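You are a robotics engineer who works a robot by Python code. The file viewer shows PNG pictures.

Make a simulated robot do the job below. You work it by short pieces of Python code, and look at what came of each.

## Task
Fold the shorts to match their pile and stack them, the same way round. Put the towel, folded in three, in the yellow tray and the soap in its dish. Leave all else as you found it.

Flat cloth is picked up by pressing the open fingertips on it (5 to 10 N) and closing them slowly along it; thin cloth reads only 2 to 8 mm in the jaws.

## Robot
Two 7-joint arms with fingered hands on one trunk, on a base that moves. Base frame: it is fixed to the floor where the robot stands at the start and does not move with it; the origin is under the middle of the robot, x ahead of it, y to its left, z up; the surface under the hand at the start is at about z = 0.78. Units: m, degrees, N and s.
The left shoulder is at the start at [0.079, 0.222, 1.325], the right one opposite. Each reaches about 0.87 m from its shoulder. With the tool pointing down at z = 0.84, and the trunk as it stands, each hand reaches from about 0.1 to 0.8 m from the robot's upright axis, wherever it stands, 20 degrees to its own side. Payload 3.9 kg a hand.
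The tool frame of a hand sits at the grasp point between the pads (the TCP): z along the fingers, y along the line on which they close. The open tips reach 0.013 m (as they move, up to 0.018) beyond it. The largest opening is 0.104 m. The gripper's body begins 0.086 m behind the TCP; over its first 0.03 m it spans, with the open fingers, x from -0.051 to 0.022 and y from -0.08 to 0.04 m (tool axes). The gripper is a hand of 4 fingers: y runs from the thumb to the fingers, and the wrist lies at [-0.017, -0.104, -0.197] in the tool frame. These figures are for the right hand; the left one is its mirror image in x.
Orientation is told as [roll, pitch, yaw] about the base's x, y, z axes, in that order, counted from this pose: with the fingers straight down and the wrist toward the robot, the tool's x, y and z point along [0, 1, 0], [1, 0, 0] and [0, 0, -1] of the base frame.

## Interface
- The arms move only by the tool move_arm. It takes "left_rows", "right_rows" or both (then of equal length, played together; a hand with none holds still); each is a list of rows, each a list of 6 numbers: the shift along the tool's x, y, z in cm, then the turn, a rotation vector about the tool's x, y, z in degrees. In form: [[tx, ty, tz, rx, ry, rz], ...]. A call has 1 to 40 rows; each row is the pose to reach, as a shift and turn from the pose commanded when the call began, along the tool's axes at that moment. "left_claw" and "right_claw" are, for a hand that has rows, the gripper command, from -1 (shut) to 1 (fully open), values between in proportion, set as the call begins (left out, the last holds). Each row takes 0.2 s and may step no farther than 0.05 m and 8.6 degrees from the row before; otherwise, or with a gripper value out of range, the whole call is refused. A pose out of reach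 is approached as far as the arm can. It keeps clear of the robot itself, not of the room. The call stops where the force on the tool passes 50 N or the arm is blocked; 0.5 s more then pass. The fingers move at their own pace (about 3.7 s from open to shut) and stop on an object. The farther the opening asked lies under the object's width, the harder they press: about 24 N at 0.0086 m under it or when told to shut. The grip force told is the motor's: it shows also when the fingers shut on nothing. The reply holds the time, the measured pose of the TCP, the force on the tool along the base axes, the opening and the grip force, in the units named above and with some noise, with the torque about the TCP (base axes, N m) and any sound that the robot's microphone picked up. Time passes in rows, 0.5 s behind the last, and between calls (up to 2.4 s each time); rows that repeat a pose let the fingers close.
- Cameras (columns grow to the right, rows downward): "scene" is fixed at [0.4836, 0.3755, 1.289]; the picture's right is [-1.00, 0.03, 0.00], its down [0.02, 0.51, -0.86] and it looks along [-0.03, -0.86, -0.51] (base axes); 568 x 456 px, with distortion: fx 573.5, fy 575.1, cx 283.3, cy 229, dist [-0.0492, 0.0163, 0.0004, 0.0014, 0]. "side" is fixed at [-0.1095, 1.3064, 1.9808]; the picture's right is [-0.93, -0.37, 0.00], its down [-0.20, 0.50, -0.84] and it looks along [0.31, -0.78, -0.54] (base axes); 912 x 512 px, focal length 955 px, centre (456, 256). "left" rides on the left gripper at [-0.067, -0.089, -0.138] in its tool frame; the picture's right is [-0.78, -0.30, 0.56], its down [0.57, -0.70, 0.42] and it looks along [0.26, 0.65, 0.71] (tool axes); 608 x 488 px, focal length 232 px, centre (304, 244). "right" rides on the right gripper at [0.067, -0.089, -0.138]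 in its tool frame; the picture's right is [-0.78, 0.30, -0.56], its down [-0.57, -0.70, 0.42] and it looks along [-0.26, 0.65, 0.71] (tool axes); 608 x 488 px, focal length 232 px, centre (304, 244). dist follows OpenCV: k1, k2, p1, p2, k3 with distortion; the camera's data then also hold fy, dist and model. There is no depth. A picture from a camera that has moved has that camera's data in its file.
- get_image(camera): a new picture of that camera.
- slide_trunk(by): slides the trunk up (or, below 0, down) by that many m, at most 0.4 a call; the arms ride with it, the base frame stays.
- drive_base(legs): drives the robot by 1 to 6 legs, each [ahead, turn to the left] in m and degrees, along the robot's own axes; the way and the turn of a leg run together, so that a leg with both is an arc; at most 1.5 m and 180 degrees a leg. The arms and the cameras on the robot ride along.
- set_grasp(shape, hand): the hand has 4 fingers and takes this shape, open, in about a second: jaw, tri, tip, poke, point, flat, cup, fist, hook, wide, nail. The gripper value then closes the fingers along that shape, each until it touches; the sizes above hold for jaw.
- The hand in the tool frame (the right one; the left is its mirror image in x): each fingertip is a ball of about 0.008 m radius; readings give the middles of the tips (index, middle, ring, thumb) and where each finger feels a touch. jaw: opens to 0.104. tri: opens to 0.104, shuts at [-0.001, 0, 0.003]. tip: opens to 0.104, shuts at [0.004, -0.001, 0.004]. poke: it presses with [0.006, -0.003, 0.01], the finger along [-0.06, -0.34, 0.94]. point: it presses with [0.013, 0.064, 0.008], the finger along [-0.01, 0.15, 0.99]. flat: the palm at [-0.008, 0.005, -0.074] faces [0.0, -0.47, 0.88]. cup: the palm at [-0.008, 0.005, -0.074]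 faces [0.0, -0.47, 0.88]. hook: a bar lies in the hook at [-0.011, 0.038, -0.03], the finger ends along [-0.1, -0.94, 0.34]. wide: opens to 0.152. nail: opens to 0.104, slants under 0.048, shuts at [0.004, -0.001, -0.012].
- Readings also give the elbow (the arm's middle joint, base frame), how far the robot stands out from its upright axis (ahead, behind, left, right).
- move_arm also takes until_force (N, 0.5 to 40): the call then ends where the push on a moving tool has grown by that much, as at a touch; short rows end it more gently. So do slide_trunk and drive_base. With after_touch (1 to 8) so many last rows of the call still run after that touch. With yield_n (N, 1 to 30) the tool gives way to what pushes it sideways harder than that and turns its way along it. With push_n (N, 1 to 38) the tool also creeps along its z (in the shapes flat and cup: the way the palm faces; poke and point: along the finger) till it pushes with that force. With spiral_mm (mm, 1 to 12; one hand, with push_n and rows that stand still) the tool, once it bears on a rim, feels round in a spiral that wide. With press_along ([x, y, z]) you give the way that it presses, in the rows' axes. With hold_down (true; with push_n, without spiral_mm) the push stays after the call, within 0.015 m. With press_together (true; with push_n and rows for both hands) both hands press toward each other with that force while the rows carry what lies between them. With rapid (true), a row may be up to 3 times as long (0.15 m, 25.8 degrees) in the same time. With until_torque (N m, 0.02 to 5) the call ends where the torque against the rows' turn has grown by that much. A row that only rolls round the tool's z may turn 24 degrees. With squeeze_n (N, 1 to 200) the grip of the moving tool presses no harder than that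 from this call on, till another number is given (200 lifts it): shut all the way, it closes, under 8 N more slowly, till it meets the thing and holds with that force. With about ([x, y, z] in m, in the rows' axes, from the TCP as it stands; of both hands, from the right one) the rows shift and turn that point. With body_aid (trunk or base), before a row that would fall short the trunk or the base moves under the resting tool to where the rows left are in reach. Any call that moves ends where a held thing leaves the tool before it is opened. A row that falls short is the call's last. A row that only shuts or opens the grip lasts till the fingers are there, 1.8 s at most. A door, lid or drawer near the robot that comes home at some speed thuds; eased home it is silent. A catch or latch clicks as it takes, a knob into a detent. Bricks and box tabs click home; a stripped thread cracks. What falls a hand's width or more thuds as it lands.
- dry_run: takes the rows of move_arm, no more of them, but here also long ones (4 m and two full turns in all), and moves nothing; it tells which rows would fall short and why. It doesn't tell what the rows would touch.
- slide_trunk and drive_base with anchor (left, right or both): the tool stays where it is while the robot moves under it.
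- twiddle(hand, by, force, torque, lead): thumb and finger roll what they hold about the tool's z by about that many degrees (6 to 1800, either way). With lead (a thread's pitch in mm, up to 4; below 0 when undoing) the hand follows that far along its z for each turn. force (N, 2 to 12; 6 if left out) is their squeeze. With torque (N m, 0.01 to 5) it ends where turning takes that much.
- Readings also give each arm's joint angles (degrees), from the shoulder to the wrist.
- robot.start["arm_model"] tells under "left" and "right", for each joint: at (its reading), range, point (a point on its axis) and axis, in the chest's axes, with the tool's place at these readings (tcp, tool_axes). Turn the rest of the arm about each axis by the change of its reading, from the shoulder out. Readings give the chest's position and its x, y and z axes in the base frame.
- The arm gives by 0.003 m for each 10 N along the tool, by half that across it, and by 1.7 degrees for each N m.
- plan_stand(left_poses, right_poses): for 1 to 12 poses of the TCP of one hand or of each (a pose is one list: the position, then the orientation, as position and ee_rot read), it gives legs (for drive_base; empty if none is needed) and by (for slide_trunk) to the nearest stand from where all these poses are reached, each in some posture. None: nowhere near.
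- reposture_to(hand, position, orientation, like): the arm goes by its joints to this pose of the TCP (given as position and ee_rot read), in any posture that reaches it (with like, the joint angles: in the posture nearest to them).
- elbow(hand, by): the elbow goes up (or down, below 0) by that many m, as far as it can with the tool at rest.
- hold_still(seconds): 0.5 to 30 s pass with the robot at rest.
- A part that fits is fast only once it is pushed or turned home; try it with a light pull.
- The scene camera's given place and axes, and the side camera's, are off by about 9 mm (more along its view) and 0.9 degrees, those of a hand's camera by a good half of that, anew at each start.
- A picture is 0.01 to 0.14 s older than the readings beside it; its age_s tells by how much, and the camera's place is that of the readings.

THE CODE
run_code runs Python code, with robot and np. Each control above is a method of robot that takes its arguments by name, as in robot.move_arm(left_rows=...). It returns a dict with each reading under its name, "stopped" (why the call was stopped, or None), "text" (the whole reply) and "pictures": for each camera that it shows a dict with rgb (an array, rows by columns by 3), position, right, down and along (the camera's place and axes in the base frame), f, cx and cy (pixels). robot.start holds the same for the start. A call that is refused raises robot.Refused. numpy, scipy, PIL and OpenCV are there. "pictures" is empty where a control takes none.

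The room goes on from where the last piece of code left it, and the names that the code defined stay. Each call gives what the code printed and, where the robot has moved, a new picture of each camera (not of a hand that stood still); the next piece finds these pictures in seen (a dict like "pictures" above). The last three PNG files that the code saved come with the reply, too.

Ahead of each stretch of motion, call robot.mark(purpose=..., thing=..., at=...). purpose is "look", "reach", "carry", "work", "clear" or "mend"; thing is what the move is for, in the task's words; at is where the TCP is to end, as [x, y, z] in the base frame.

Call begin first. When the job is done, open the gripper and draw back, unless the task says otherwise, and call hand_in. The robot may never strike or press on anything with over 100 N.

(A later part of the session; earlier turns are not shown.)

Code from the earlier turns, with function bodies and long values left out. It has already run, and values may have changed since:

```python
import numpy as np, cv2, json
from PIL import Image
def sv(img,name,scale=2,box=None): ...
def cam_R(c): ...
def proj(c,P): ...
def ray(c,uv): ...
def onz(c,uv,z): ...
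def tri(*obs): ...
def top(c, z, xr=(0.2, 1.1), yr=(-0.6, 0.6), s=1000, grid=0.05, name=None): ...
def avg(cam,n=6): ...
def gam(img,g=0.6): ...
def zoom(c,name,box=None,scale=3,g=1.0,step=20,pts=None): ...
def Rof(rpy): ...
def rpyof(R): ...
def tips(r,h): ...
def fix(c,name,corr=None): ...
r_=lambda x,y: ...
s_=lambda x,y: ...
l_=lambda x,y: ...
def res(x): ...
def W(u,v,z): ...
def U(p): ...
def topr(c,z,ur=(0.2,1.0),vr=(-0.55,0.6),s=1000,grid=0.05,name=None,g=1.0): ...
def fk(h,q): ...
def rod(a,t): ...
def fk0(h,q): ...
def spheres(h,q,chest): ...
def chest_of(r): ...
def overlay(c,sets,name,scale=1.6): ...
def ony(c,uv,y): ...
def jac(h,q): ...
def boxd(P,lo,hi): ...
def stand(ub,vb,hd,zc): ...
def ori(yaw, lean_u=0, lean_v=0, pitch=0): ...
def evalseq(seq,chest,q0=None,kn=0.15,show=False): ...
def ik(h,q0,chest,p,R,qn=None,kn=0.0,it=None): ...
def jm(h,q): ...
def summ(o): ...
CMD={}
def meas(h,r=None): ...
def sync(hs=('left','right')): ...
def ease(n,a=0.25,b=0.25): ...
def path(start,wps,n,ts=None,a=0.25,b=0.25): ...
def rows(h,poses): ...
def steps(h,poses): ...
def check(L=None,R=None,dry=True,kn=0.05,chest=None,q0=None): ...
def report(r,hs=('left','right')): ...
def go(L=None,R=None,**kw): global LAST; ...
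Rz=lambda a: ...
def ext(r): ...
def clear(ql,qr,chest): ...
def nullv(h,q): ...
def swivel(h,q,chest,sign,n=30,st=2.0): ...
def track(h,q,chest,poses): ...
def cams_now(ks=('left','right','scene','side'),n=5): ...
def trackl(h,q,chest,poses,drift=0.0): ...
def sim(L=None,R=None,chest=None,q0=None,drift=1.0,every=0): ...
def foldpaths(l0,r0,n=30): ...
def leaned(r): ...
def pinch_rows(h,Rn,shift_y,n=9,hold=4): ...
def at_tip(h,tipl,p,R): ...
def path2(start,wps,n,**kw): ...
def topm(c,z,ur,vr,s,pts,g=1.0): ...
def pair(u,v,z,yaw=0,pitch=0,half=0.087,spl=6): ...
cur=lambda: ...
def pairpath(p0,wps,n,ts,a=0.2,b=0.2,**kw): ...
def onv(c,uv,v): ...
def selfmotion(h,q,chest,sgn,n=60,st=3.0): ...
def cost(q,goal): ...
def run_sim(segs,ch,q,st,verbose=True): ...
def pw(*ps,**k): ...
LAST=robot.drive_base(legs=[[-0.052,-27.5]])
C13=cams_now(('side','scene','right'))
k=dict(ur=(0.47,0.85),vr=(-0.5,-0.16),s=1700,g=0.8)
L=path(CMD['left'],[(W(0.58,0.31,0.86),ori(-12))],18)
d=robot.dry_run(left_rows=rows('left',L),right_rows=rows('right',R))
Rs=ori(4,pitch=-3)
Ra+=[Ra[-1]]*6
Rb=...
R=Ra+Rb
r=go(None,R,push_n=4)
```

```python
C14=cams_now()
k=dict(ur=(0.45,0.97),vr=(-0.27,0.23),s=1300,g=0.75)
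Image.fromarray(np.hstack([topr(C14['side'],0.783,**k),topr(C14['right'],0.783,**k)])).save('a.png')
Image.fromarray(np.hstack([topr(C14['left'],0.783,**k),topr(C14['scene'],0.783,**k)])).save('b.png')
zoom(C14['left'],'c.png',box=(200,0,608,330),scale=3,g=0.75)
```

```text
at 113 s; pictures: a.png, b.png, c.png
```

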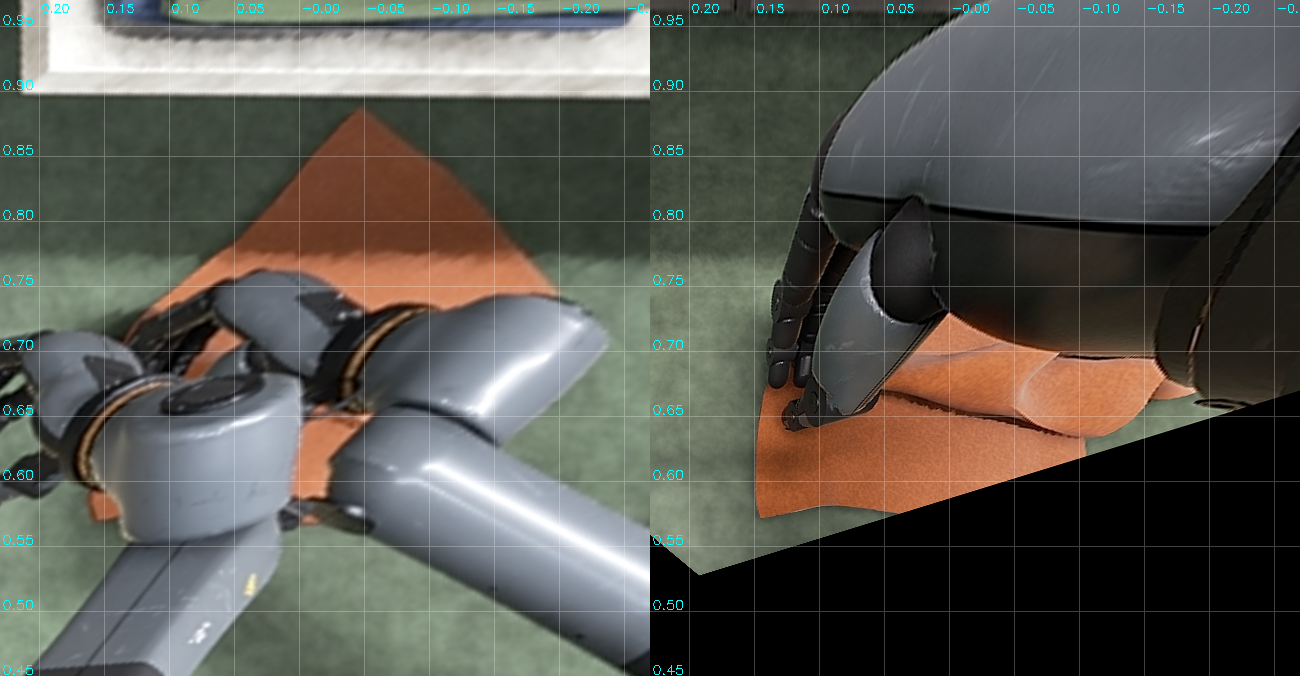

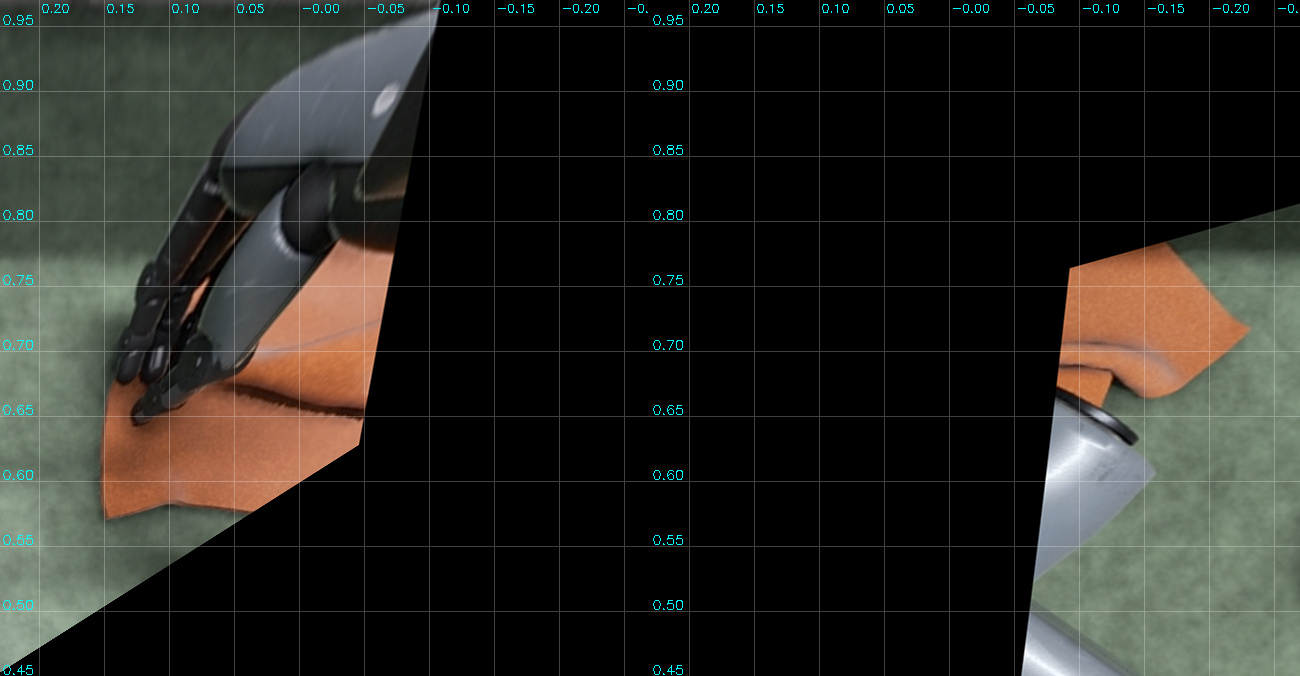

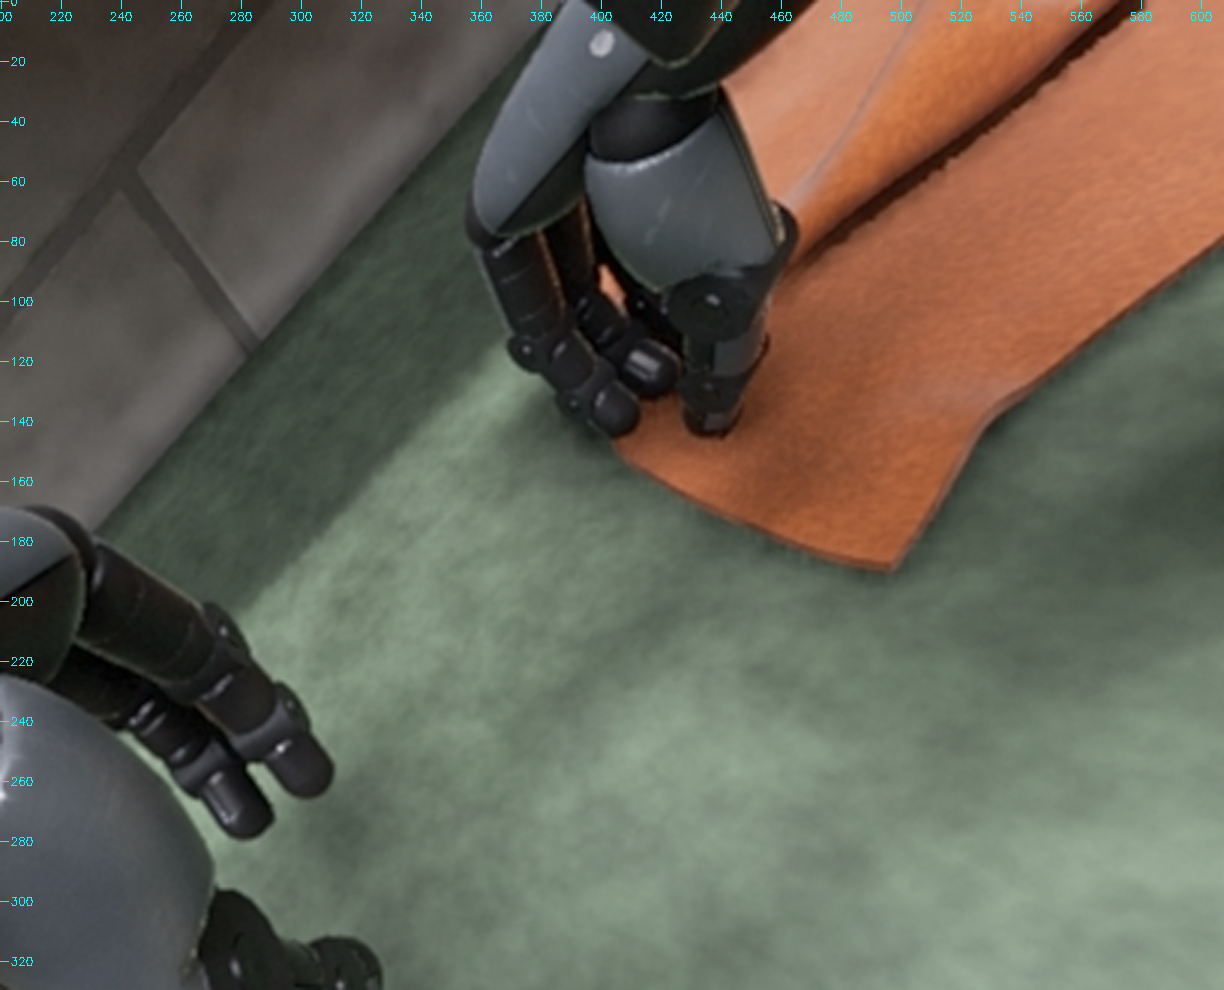

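```python
sync()
gL,gR=pair(0.603,0.024,0.825,2,0)
R=path(CMD['right'],[(W(0.65,0.11,0.825),ori(5)),(W(0.615,0.0,0.835),ori(7)),gR],16,ts=[0.22,0.62,1])
L=path(CMD['left'],[(W(0.585,0.285,0.855),ori(-10)),gL],16,ts=[0.35,1])
print(steps('left',L),steps('right',R));sim(L,R)
robot.mark(purpose='reach',thing='towel',at=W(0.603,-0.063,0.793).tolist())
r=go(L,R,right_claw=-0.3);print(leaned(r))
C15=cams_now()
pts=np.vstack([U(tips(LAST,'left')),U(tips(LAST,'right'))])
k=dict(ur=(0.47,0.95),vr=(-0.27,0.23),s=1300,g=0.75,pts=pts)
Image.fromarray(np.hstack([topm(C15['left'],0.783,**k),topm(C15['right'],0.783,**k)])).save('a.png')
```

```text
(np.float64(0.0261), np.float64(0.8)) (np.float64(0.0269), np.float64(0.9))
err 0.000 0.000 margin 31 22 {'arms': (0.007, 15)} [ 30  34 -63  96   7 -65  71] [ 21  33 -48  96  12 -58  46]
t 116.7 stopped: None | base [0.0277, 0.0741, 2.3] chest [0.035 0.075 1.27 ] hd -2.9
left uvz [0.6    0.1112 0.8245] rpy [ 0.3  0.1 -4. ] F [0.2, 0.0, 0.1] gap 0.0364 grip 0.1 q [ 29  32 -60  96   6 -66  69] elbow [0.28 0.41 1.06]
right uvz [ 0.6068 -0.0636  0.8228] rpy [0.4 0.5 8.1] F [0.6, -0.1, -0.2] gap 0.0374 grip 0.1 q [ 20  31 -45  96  12 -58  43] elbow [ 0.21 -0.28  1.04]
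{'arms': 0.009}
["left joints allow a turn about the tool's z of: [150.0, -40.0]", "right joints allow a turn about the tool's z of: [30.0, -130.0]", 'stops so far: 2']
[]
at 117 s; pictures: scene, right, left, side, a.png
```

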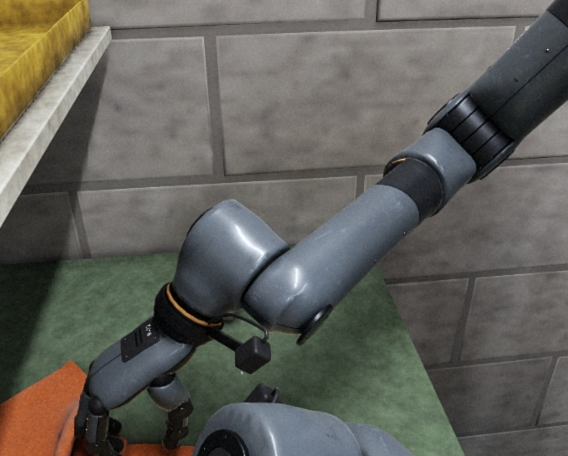

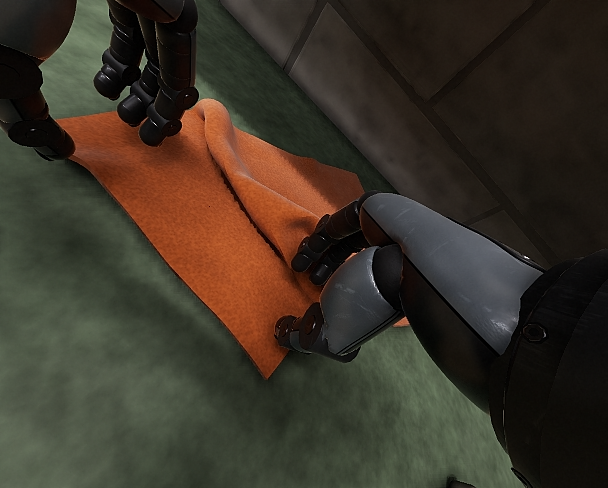

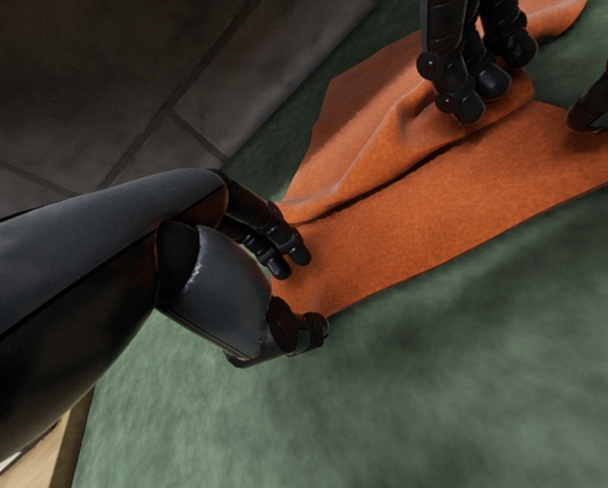

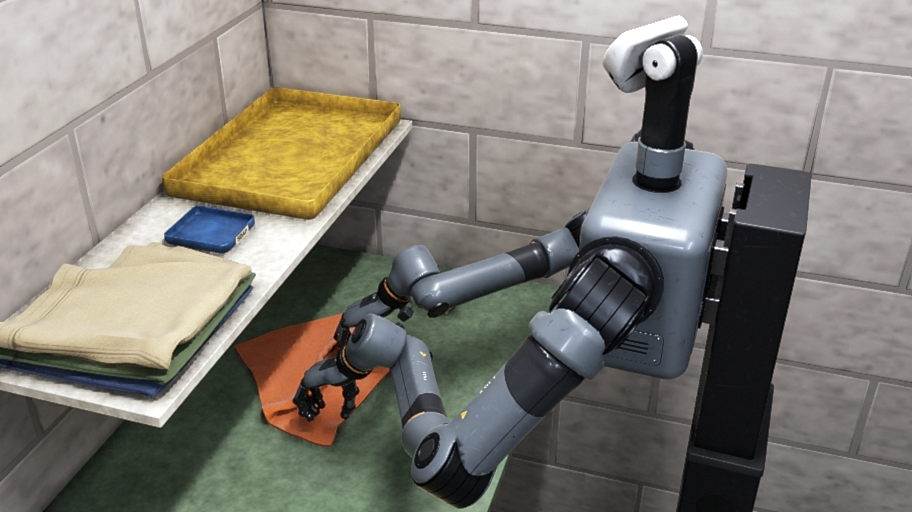

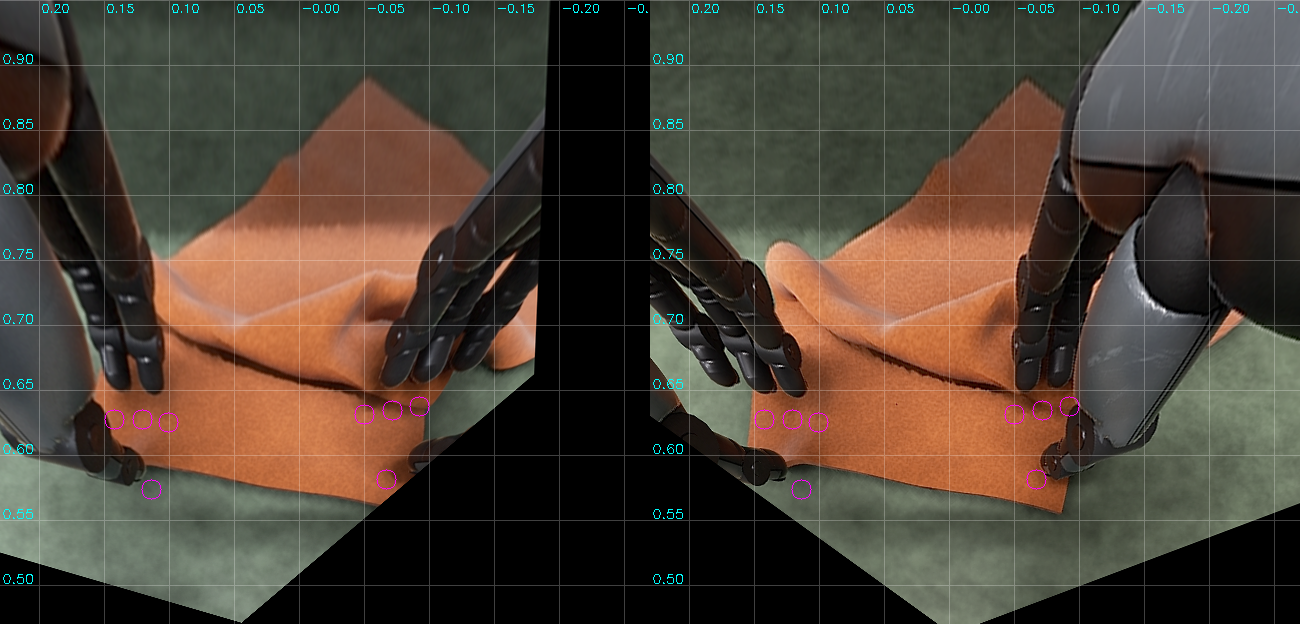

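```python
PT=(0.611,0.028,0.812,-8,0.8)
gL,gR=pair(*PT)
L=path(CMD['left'],[gL],4);R=path(CMD['right'],[gR],4);L+=[L[-1]]*7;R+=[R[-1]]*7
print(steps('left',L),steps('right',R))
r=go(L,R,push_n=6);print(r['left_torque'],r['right_torque'])
if r['stopped'] is None and min(r['left_contact_force'][2],r['right_contact_force'][2])>3:
    robot.mark(purpose='work',thing='towel',at=W(0.36,-0.05,0.80).tolist())
    L=[CMD['left']]*3;R=[CMD['right']]*3
    r=go(L,R,push_n=6,left_claw=-1,right_claw=-1);print(r['left_fingertips'],r['right_fingertips'])
```

```text
(np.float64(0.0082), np.float64(3.1)) (np.float64(0.0048), np.float64(3.1))
t 119.4 stopped: None | base [0.0277, 0.0741, 2.3] chest [0.033 0.075 1.27 ] hd -2.9
left uvz [0.6234 0.1141 0.7947] rpy [  0.3  -1.  -13.8] F [0.3, 0.7, 6.3] gap 0.0358 grip 0.1 q [ 31  32 -62  88  10 -52  60] elbow [0.29 0.4  1.06]
right uvz [ 0.5996 -0.0577  0.7939] rpy [ 0.3 -0.4 -1.8] F [0.1, -1.5, 5.8] gap 0.0374 grip 0.0 q [ 17  25 -46  90   0 -59  54] elbow [ 0.2  -0.25  1.02]
{'arms': 0.007}
['left_mean force: [0.26, 0.42, 3.34]', 'right_mean force: [0.45, -0.87, 3.85]', "left joints allow a turn about the tool's z of: [50.0, -30.0]", "right joints allow a turn about the tool's z of: [30.0, -130.0]", 'stops so far: 2']
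[0.02, 0.13, 0.01] [0.0, 0.13, 0.04]
t 121.9 stopped: None | base [0.0277, 0.0741, 2.3] chest [0.033 0.075 1.27 ] hd -2.9
left uvz [0.6233 0.1131 0.7953] rpy [  0.1  -1.1 -13.8] F [-0.3, -1.3, 6.1] gap 0.0 grip 23.9 q [ 31  32 -62  88  10 -52  60] elbow [0.29 0.4  1.06]
right uvz [ 0.6005 -0.0564  0.7959] rpy [ 0.5 -0.7 -1.8] F [2.3, 1.3, 6.0] gap 0.0 grip 23.9 q [ 17  25 -46  90   0 -59  54] elbow [ 0.2  -0.25  1.02]
{'arms': 0.005}
['left_mean force: [-0.41, -1.23, 6.16]', 'right_mean force: [2.42, 1.18, 6.12]', "left joints allow a turn about the tool's z of: [50.0, -30.0]", "right joints allow a turn about the tool's z of: [30.0, -130.0]", 'stops so far: 2']
[[-0.0072, 0.007, 0.0052], [0.0111, 0.0052, 0.004], [0.0288, 0.0, 0.0], [0.0008, -0.0101, 0.0042]] [[0.0063, 0.0038, 0.0045], [-0.0108, 0.006, 0.0052], [-0.0295, 0.0012, -0.0007], [-0.001, -0.0121, 0.0038]]
at 122 s; pictures: scene, right, left, side
```

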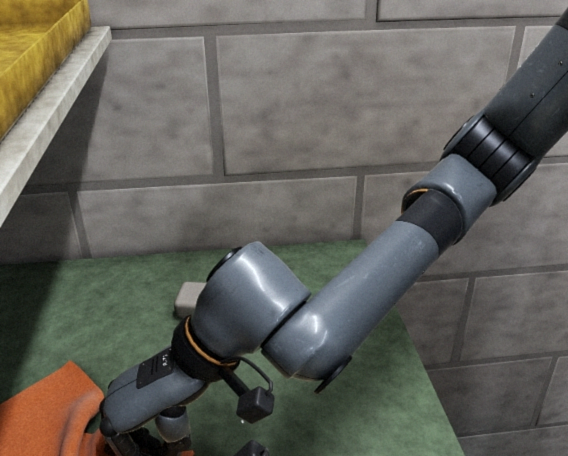

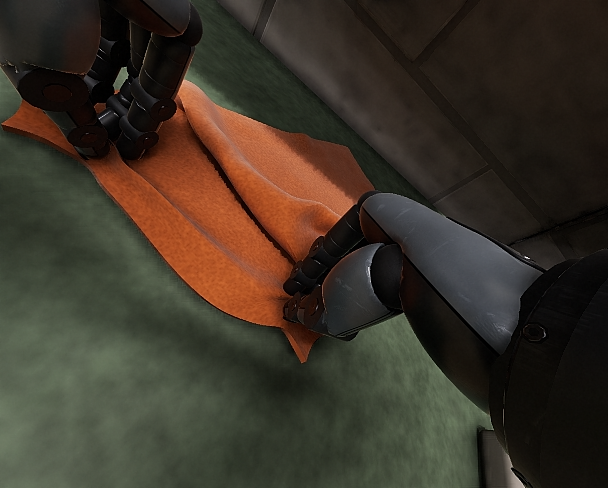

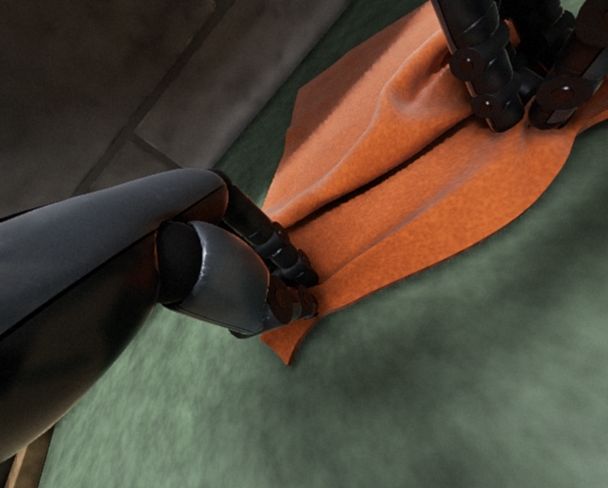

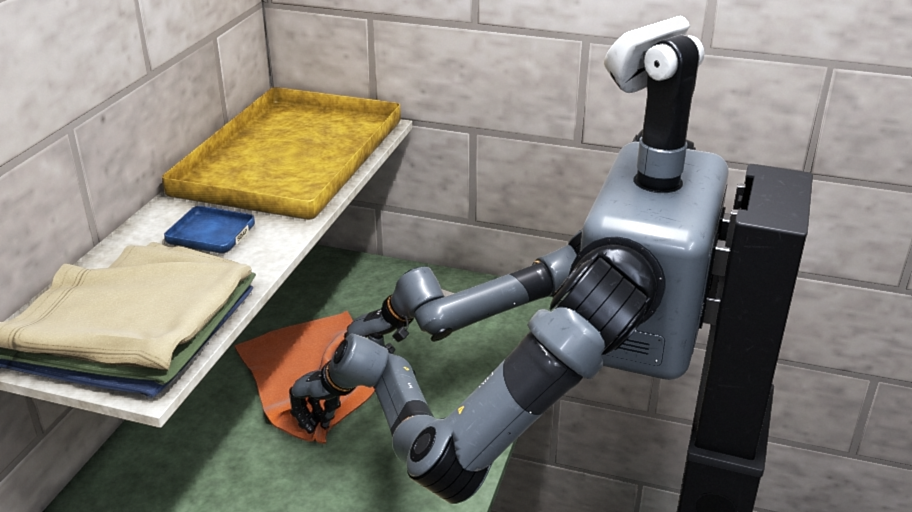

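```python
PT=(0.612,0.0283,0.7955,-7.7,0.9);PU=(0.55,-0.03,1.02,-3,25)
L,R=pairpath(PT,[(0.585,0.01,0.89,-5,14),PU],16,[0.45,1],a=0.3,b=0.3,half=0.0865)
print(steps('left',L));sim(L,R)
d=robot.dry_run(left_rows=rows('left',L),right_rows=rows('right',R));print(d['text'].split('\n')[0])
if 'every row is in reach' in d['text']:
    r=go(L,R);print(leaned(r))
```

```text
(np.float64(0.0206), np.float64(2.4))
err 0.000 0.000 margin 19 9 {'arms': (0.006, 0), 'Lshelf': (0.045, 15), 'Rshelf': (0.055, 15), 'Rwall': (0.039, 15)} [ 30  36 -62 124 -16 -80  73] [  2  52 -35 135  -8 -60  60]
every row is in reach
t 125.6 stopped: None | base [0.0277, 0.0741, 2.3] chest [0.035 0.075 1.272] hd -2.9
left uvz [0.5549 0.0577 1.0172] rpy [ -0.2 -24.9  -9. ] F [0.8, -2.1, -0.5] gap 0.0 grip 24.1 q [ 26  33 -60 124 -18 -78  69] elbow [0.27 0.41 1.05]
right uvz [ 0.5459 -0.1164  1.0165] rpy [ -0.3 -24.4   2.8] F [0.8, 2.7, -0.5] gap 0.0 grip 24.2 q [  0  46 -32 134  -8 -61  54] elbow [ 0.11 -0.35  1.06]
{'arms': 0.017, 'Lshelf': 0.046, 'Rshelf': 0.055}
["left joints allow a turn about the tool's z of: [300.0, -40.0]", "right joints allow a turn about the tool's z of: [40.0, -300.0]", 'stops so far: 2']
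[]
at 126 s; pictures: scene, right, left, side
```

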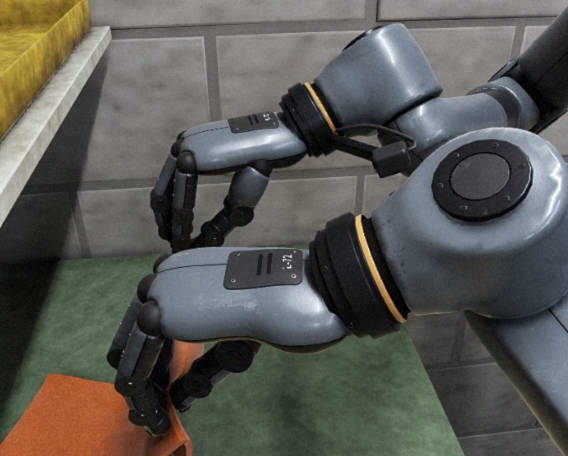

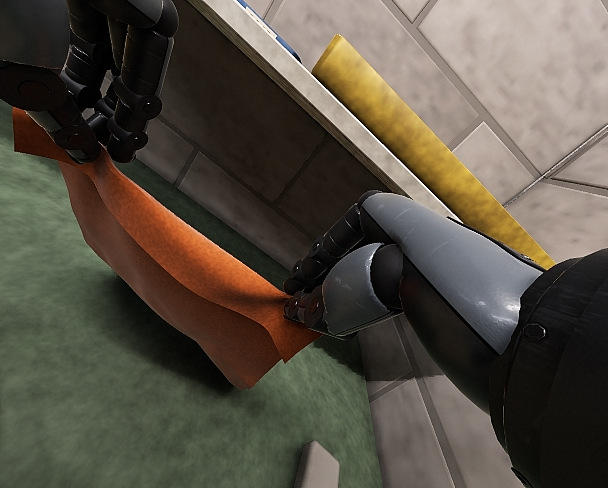

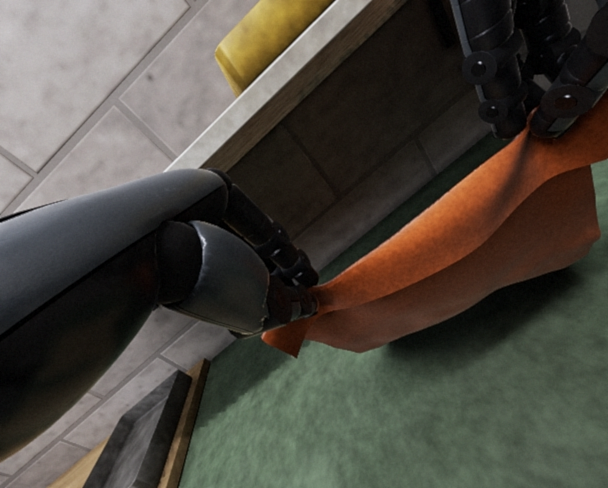

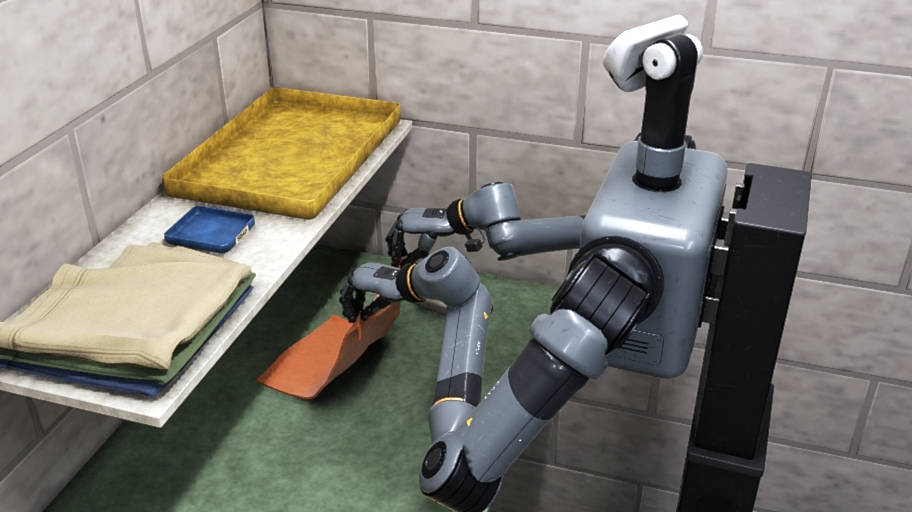

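```python
C16=cams_now(('side','scene'))
fl=U(onz(C16['side'],(258,379),0.782));fr_=U(onz(C16['scene'],(47.5,375),0.782));print(fl.round(3),fr_.round(3),np.linalg.norm(fl-fr_))
e=fl-fr_;yw=np.degrees(np.arctan2(e[1],e[0]))-90;c=(fl+fr_)/2;print(yw,c)
ax=np.array([np.cos(np.radians(yw)),np.sin(np.radians(yw))]);print('end',c[:2]-ax*0.36)
```

```text
[0.793 0.035 0.782] [ 0.739 -0.208  0.782] 0.24833473900128286
-12.476423705520133 [ 0.76585733 -0.08641093  0.782     ]
end [ 0.41435874 -0.0086373 ]
at 127 s; pictures: none, as the robot has not moved
```

```python
PV=(0.405,-0.013,0.802,-10,15)
L,R=pairpath(PU,[(0.475,-0.022,0.93,-7,22),PV],18,[0.42,1],a=0.25,b=0.35,half=0.0865)
keep=dict(CMD);print(steps('left',L));q=sim(L,R,drift=1)
d=robot.dry_run(left_rows=rows('left',L),right_rows=rows('right',R));print(d['text'].split('\n')[0])
if 'every row is in reach' in d['text'] and clear(q[0],q[1],chest_of(LAST))['Rwall']>0.025:
    r=go(L,R);print(leaned(r))
```

```text
(np.float64(0.0193), np.float64(1.0))
err 0.000 0.000 margin 19 8 {'arms': (0.013, 17), 'Lshelf': (0.048, 0), 'Rshelf': (0.058, 0), 'Rwall': (0.059, 0)} [ 11  40 -79 111 -37 -61  88] [-24  42 -47 118 -47 -48  82]
every row is in reach
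t 130.7 stopped: None | base [0.0277, 0.0741, 2.3] chest [0.034 0.075 1.271] hd -2.9
left uvz [0.4192 0.0732 0.8001] rpy [ -0.3 -14.7 -16.3] F [-0.2, -2.5, 2.2] gap 0.0 grip 23.4 q [  7  39 -75 111 -37 -58  85] elbow [0.17 0.45 1.03]
right uvz [ 0.3893 -0.0989  0.801 ] rpy [ -0.3 -15.   -3.8] F [1.9, 2.7, 2.7] gap 0.0 grip 23.7 q [-28  36 -43 117 -48 -44  76] elbow [-0.04 -0.29  1.05]
{'arms': 0.016}
["left joints allow a turn about the tool's z of: [210.0, -40.0]", "right joints allow a turn about the tool's z of: [40.0, -280.0]", 'stops so far: 2']
[]
at 131 s; pictures: scene, right, left, side
```

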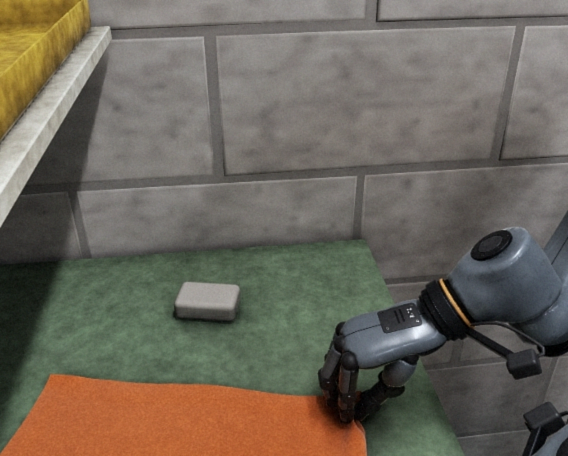

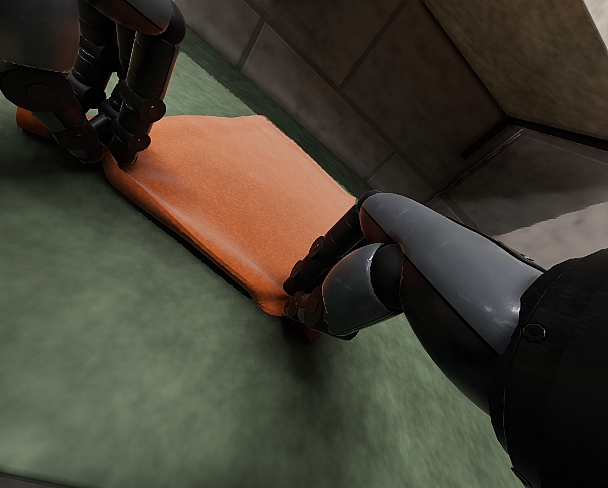

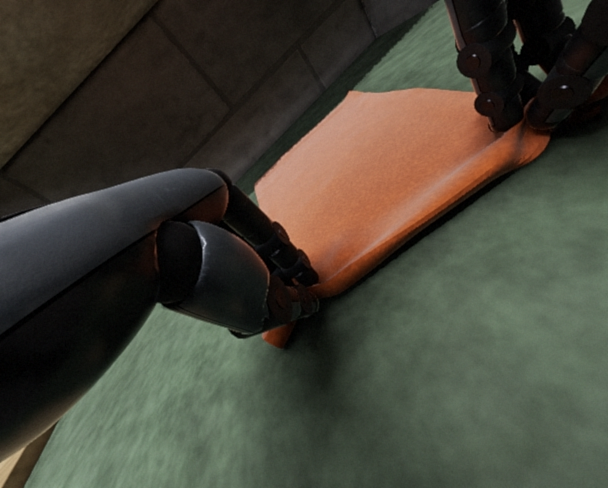

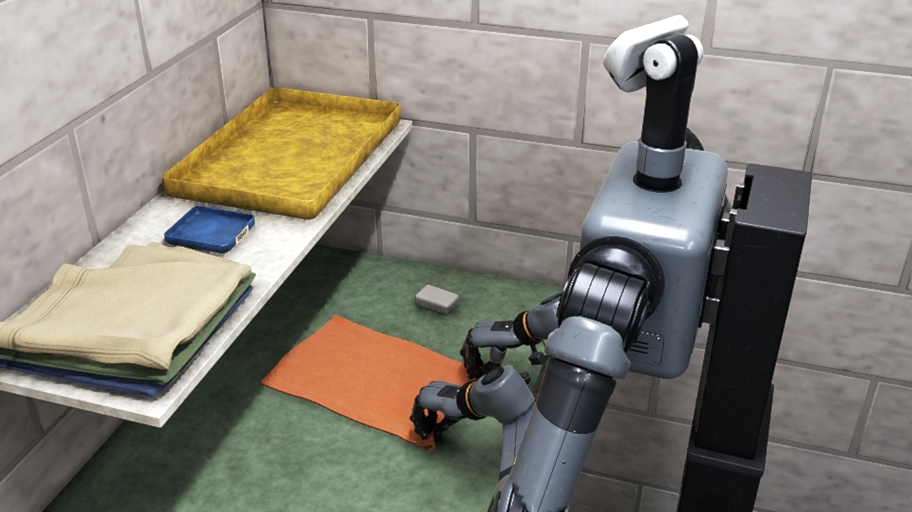

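```python
La,Ra=pairpath(PV,[(0.403,-0.013,0.816,-10,10)],7,[1],a=0.3,b=0.0,half=0.087)
keep=dict(CMD);CMD['left'],CMD['right']=La[-1],Ra[-1]
PW=(0.475,-0.026,0.835,-10,0)
Lb,Rb=pairpath((0.403,-0.013,0.816,-10,10),[(0.42,-0.016,0.845,-10,5),PW],10,[0.35,1],a=0.1,b=0.35,half=0.087);CMD.update(keep)
L,R=La+Lb,Ra+Rb;print(steps('left',L));sim(L,R)
robot.mark(purpose='clear',thing='towel',at=R[-1][0].tolist())
r=go(L,R,left_claw=-0.1,right_claw=-0.1);print(leaned(r))
C17=cams_now()
pts=np.vstack([U(tips(LAST,'left')),U(tips(LAST,'right'))])
k=dict(ur=(0.3,0.84),vr=(-0.27,0.2),s=1300,g=0.75,pts=pts)
Image.fromarray(np.hstack([topm(C17['side'],0.782,**k),topm(C17['scene'],0.782,**k)])).save('a.png')
Image.fromarray(np.hstack([topm(C17['left'],0.782,**k),topm(C17['right'],0.782,**k)])).save('b.png')
```

```text
(np.float64(0.0137), np.float64(1.8))
err 0.000 0.000 margin 23 14 {'arms': (0.007, 16)} [ 23  35 -69 112  -1 -70  69] [ -6  42 -43 123  -6 -66  59]
t 134.4 stopped: None | base [0.0277, 0.0741, 2.3] chest [0.035 0.075 1.271] hd -2.9
left uvz [0.4902 0.0619 0.8328] rpy [  0.1   0.1 -16.5] F [0.0, 0.0, -0.1] gap 0.0473 grip 0.1 q [ 22  34 -67 112  -1 -69  66] elbow [0.24 0.42 1.04]
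right uvz [ 0.4598 -0.1127  0.8323] rpy [-0.3  0.1 -4.3] F [0.4, -0.2, -0.1] gap 0.0477 grip 0.0 q [ -8  37 -40 122  -8 -66  54] elbow [ 0.06 -0.31  1.03]
{'arms': 0.01}
["left joints allow a turn about the tool's z of: [240.0, -40.0]", "right joints allow a turn about the tool's z of: [30.0, -290.0]", 'stops so far: 2']
[]
at 134 s; pictures: scene, right, left, side, a.png, b.png
```

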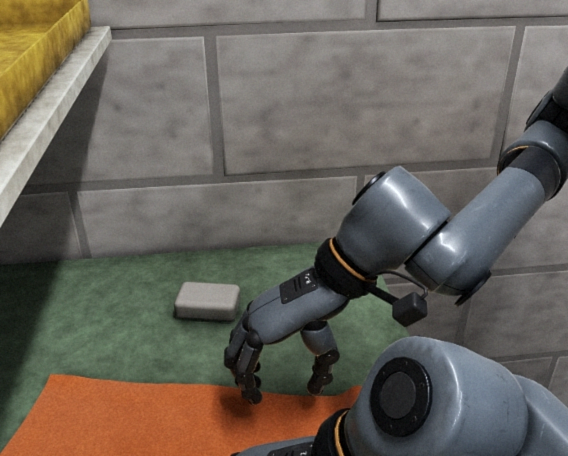

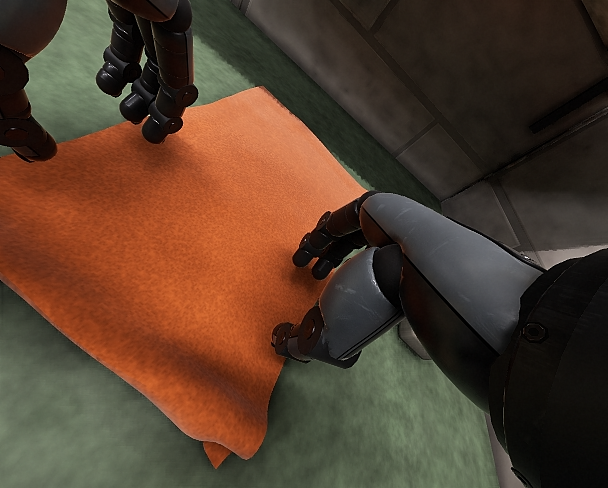

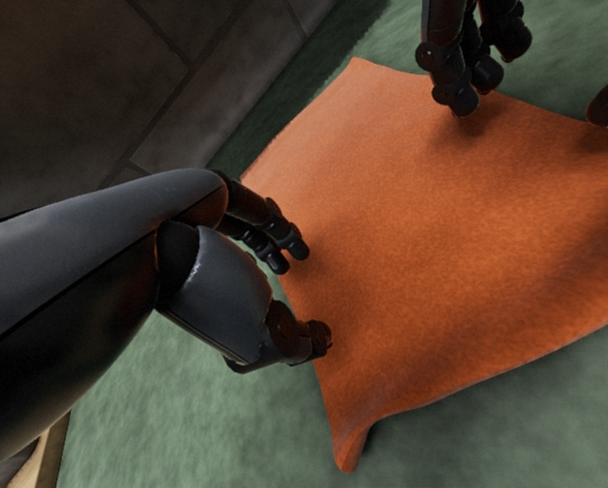

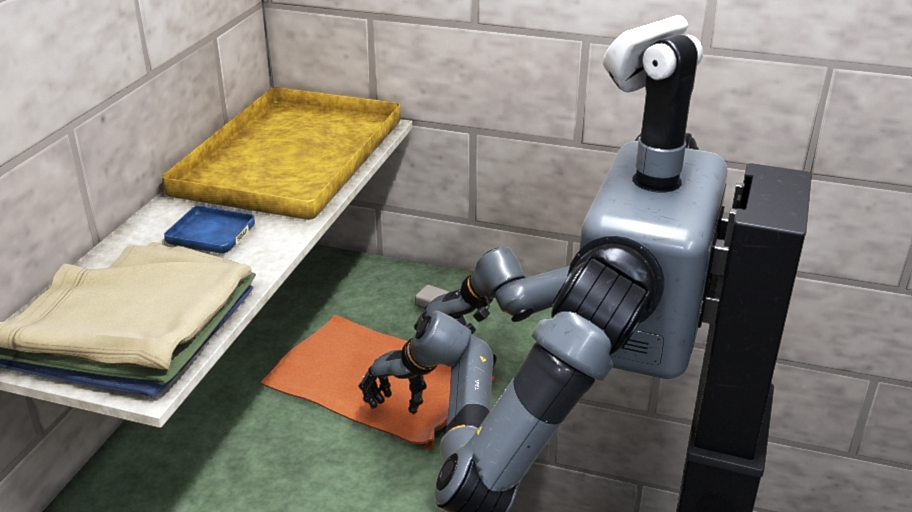

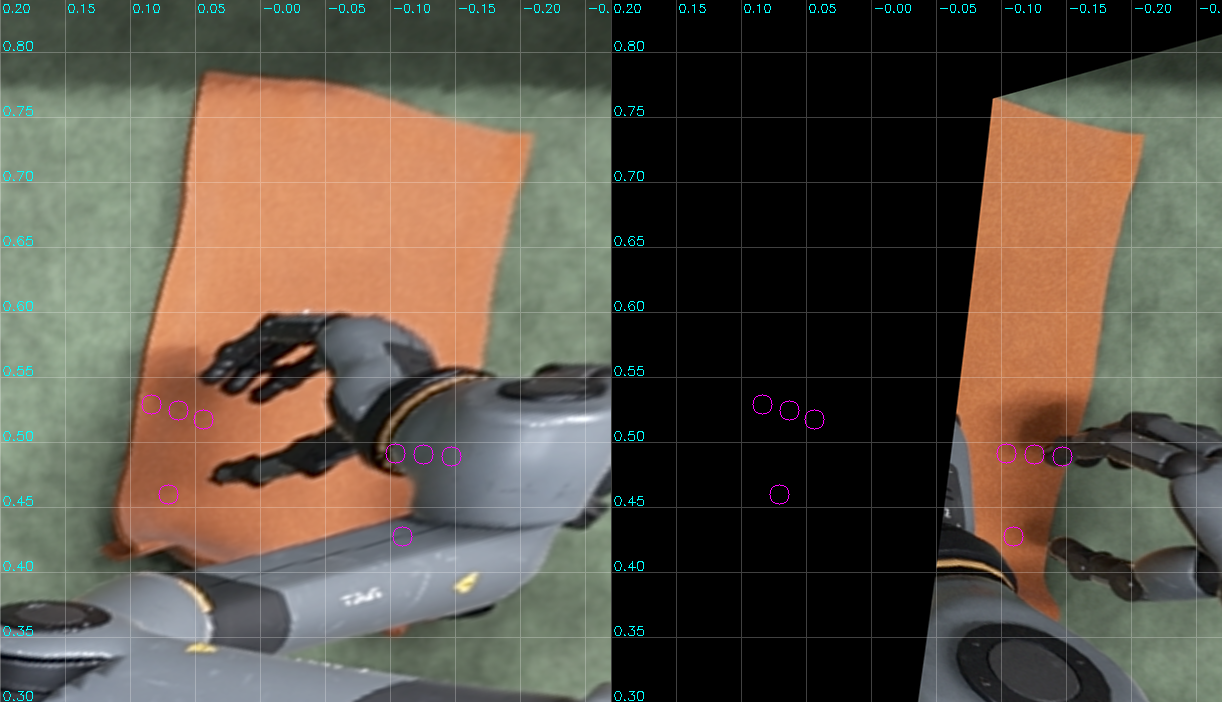

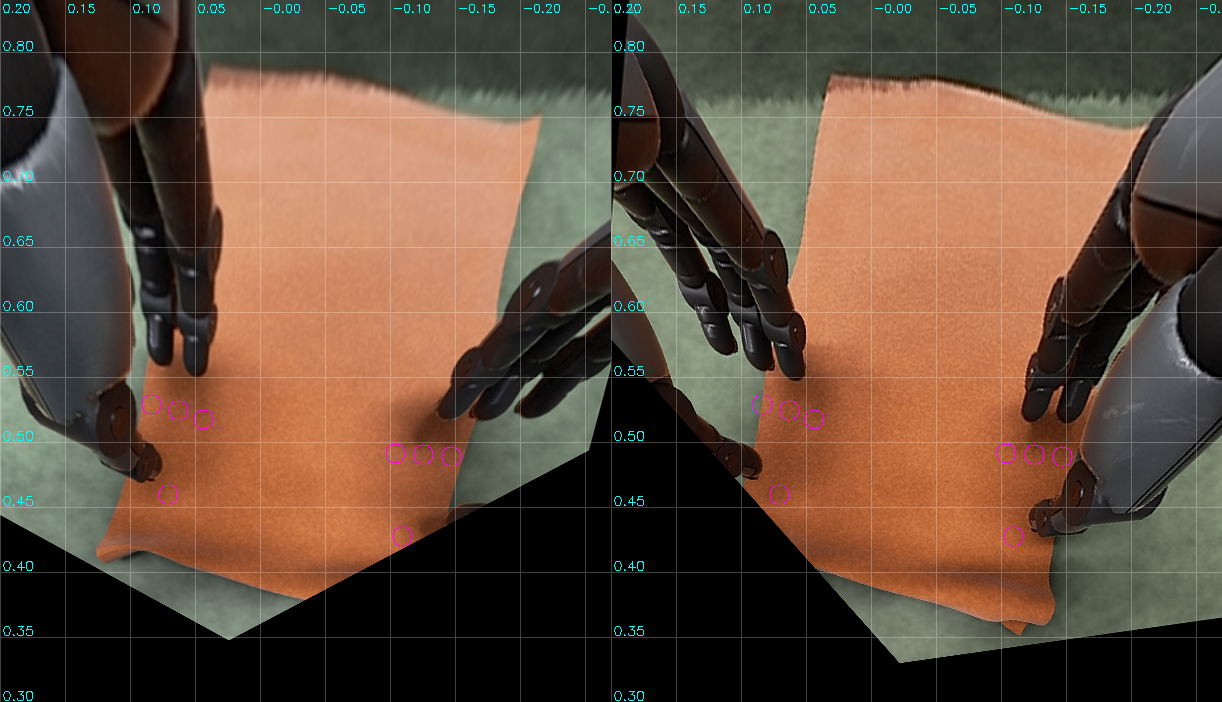

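```python
PX=(0.481,-0.027,0.812,-10.5,0.8)
gL,gR=pair(*PX)
L=path(CMD['left'],[gL],4);R=path(CMD['right'],[gR],4);L+=[L[-1]]*7;R+=[R[-1]]*7
robot.mark(purpose='reach',thing='towel',at=W(0.465,-0.113,0.794).tolist())
r=go(L,R,push_n=6)
if r['stopped'] is None and min(r['left_contact_force'][2],r['right_contact_force'][2])>3:
    robot.mark(purpose='work',thing='towel',at=W(0.45,-0.11,0.805).tolist())
    r=go([CMD['left']]*3,[CMD['right']]*3,push_n=6,left_claw=-1,right_claw=-1)
    PX=(0.481,-0.027,0.795,-10.5,0.8);PY=(0.555,-0.041,0.93,-10.5,18)
    L,R=pairpath(PX,[(0.505,-0.0315,0.87,-10.5,8),PY],12,[0.5,1],a=0.3,b=0.3,half=0.0865);print(steps('left',L));sim(L,R)
    r=go(L,R)
    zoom(avg('side'),'a.png',box=(250,270,480,440),scale=5)
```

```text
t 137.1 stopped: None | base [0.0277, 0.0741, 2.3] chest [0.033 0.075 1.271] hd -2.9
left uvz [0.4968 0.0597 0.7954] rpy [ -0.4  -0.6 -17. ] F [0.5, 0.7, 6.6] gap 0.0453 grip 0.0 q [ 20  32 -68 104  -4 -62  67] elbow [0.24 0.41 1.03]
right uvz [ 0.4647 -0.1137  0.7938] rpy [-0.4 -0.4 -4.3] F [0.3, -0.3, 6.1] gap 0.0466 grip 0.0 q [ -8  35 -41 114 -11 -60  56] elbow [ 0.06 -0.3   1.02]
{'arms': 0.011}
['left_mean force: [0.63, 0.58, 4.43]', 'right_mean force: [0.52, -0.46, 3.96]', "left joints allow a turn about the tool's z of: [70.0, -40.0]", "right joints allow a turn about the tool's z of: [30.0, -300.0]", 'stops so far: 2']
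t 140.3 stopped: None | base [0.0277, 0.0741, 2.3] chest [0.033 0.075 1.271] hd -2.9
left uvz [0.4965 0.0589 0.7961] rpy [ -0.5  -0.7 -17. ] F [0.0, -1.3, 6.1] gap 0.0 grip 23.8 q [ 20  32 -68 104  -4 -62  68] elbow [0.24 0.41 1.03]
right uvz [ 0.465  -0.1124  0.7952] rpy [-0.3 -0.6 -4.2] F [0.6, 2.4, 6.4] gap 0.0 grip 23.7 q [ -8  35 -41 114 -11 -60  56] elbow [ 0.06 -0.3   1.02]
{'arms': 0.01}
['left_mean force: [0.23, -1.38, 5.99]', 'right_mean force: [0.8, 2.28, 6.06]', "left joints allow a turn about the tool's z of: [70.0, -40.0]", "right joints allow a turn about the tool's z of: [30.0, -300.0]", 'stops so far: 2']
(np.float64(0.0169), np.float64(2.1))
err 0.000 0.000 margin 30 19 {'arms': (0.009, 1)} [ 28  35 -64 112 -10 -64  71] [ -2  41 -37 124 -15 -61  60]
t 143.0 stopped: None | base [0.0277, 0.0741, 2.3] chest [0.035 0.075 1.271] hd -2.9
left uvz [0.5714 0.0438 0.9255] rpy [  0.7 -17.7 -16.5] F [0.5, -0.6, 0.0] gap 0.0 grip 24.3 q [ 26  33 -62 111 -12 -65  68] elbow [0.27 0.41 1.05]
right uvz [ 0.5396 -0.1279  0.926 ] rpy [  0.  -18.   -4.8] F [0.8, 0.9, -0.3] gap 0.0 grip 24.1 q [ -4  37 -35 124 -16 -60  56] elbow [ 0.09 -0.31  1.03]
{'arms': 0.014}
["left joints allow a turn about the tool's z of: [70.0, -40.0]", "right joints allow a turn about the tool's z of: [40.0, -300.0]", 'stops so far: 2']
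at 143 s; pictures: scene, right, left, side, a.png
```

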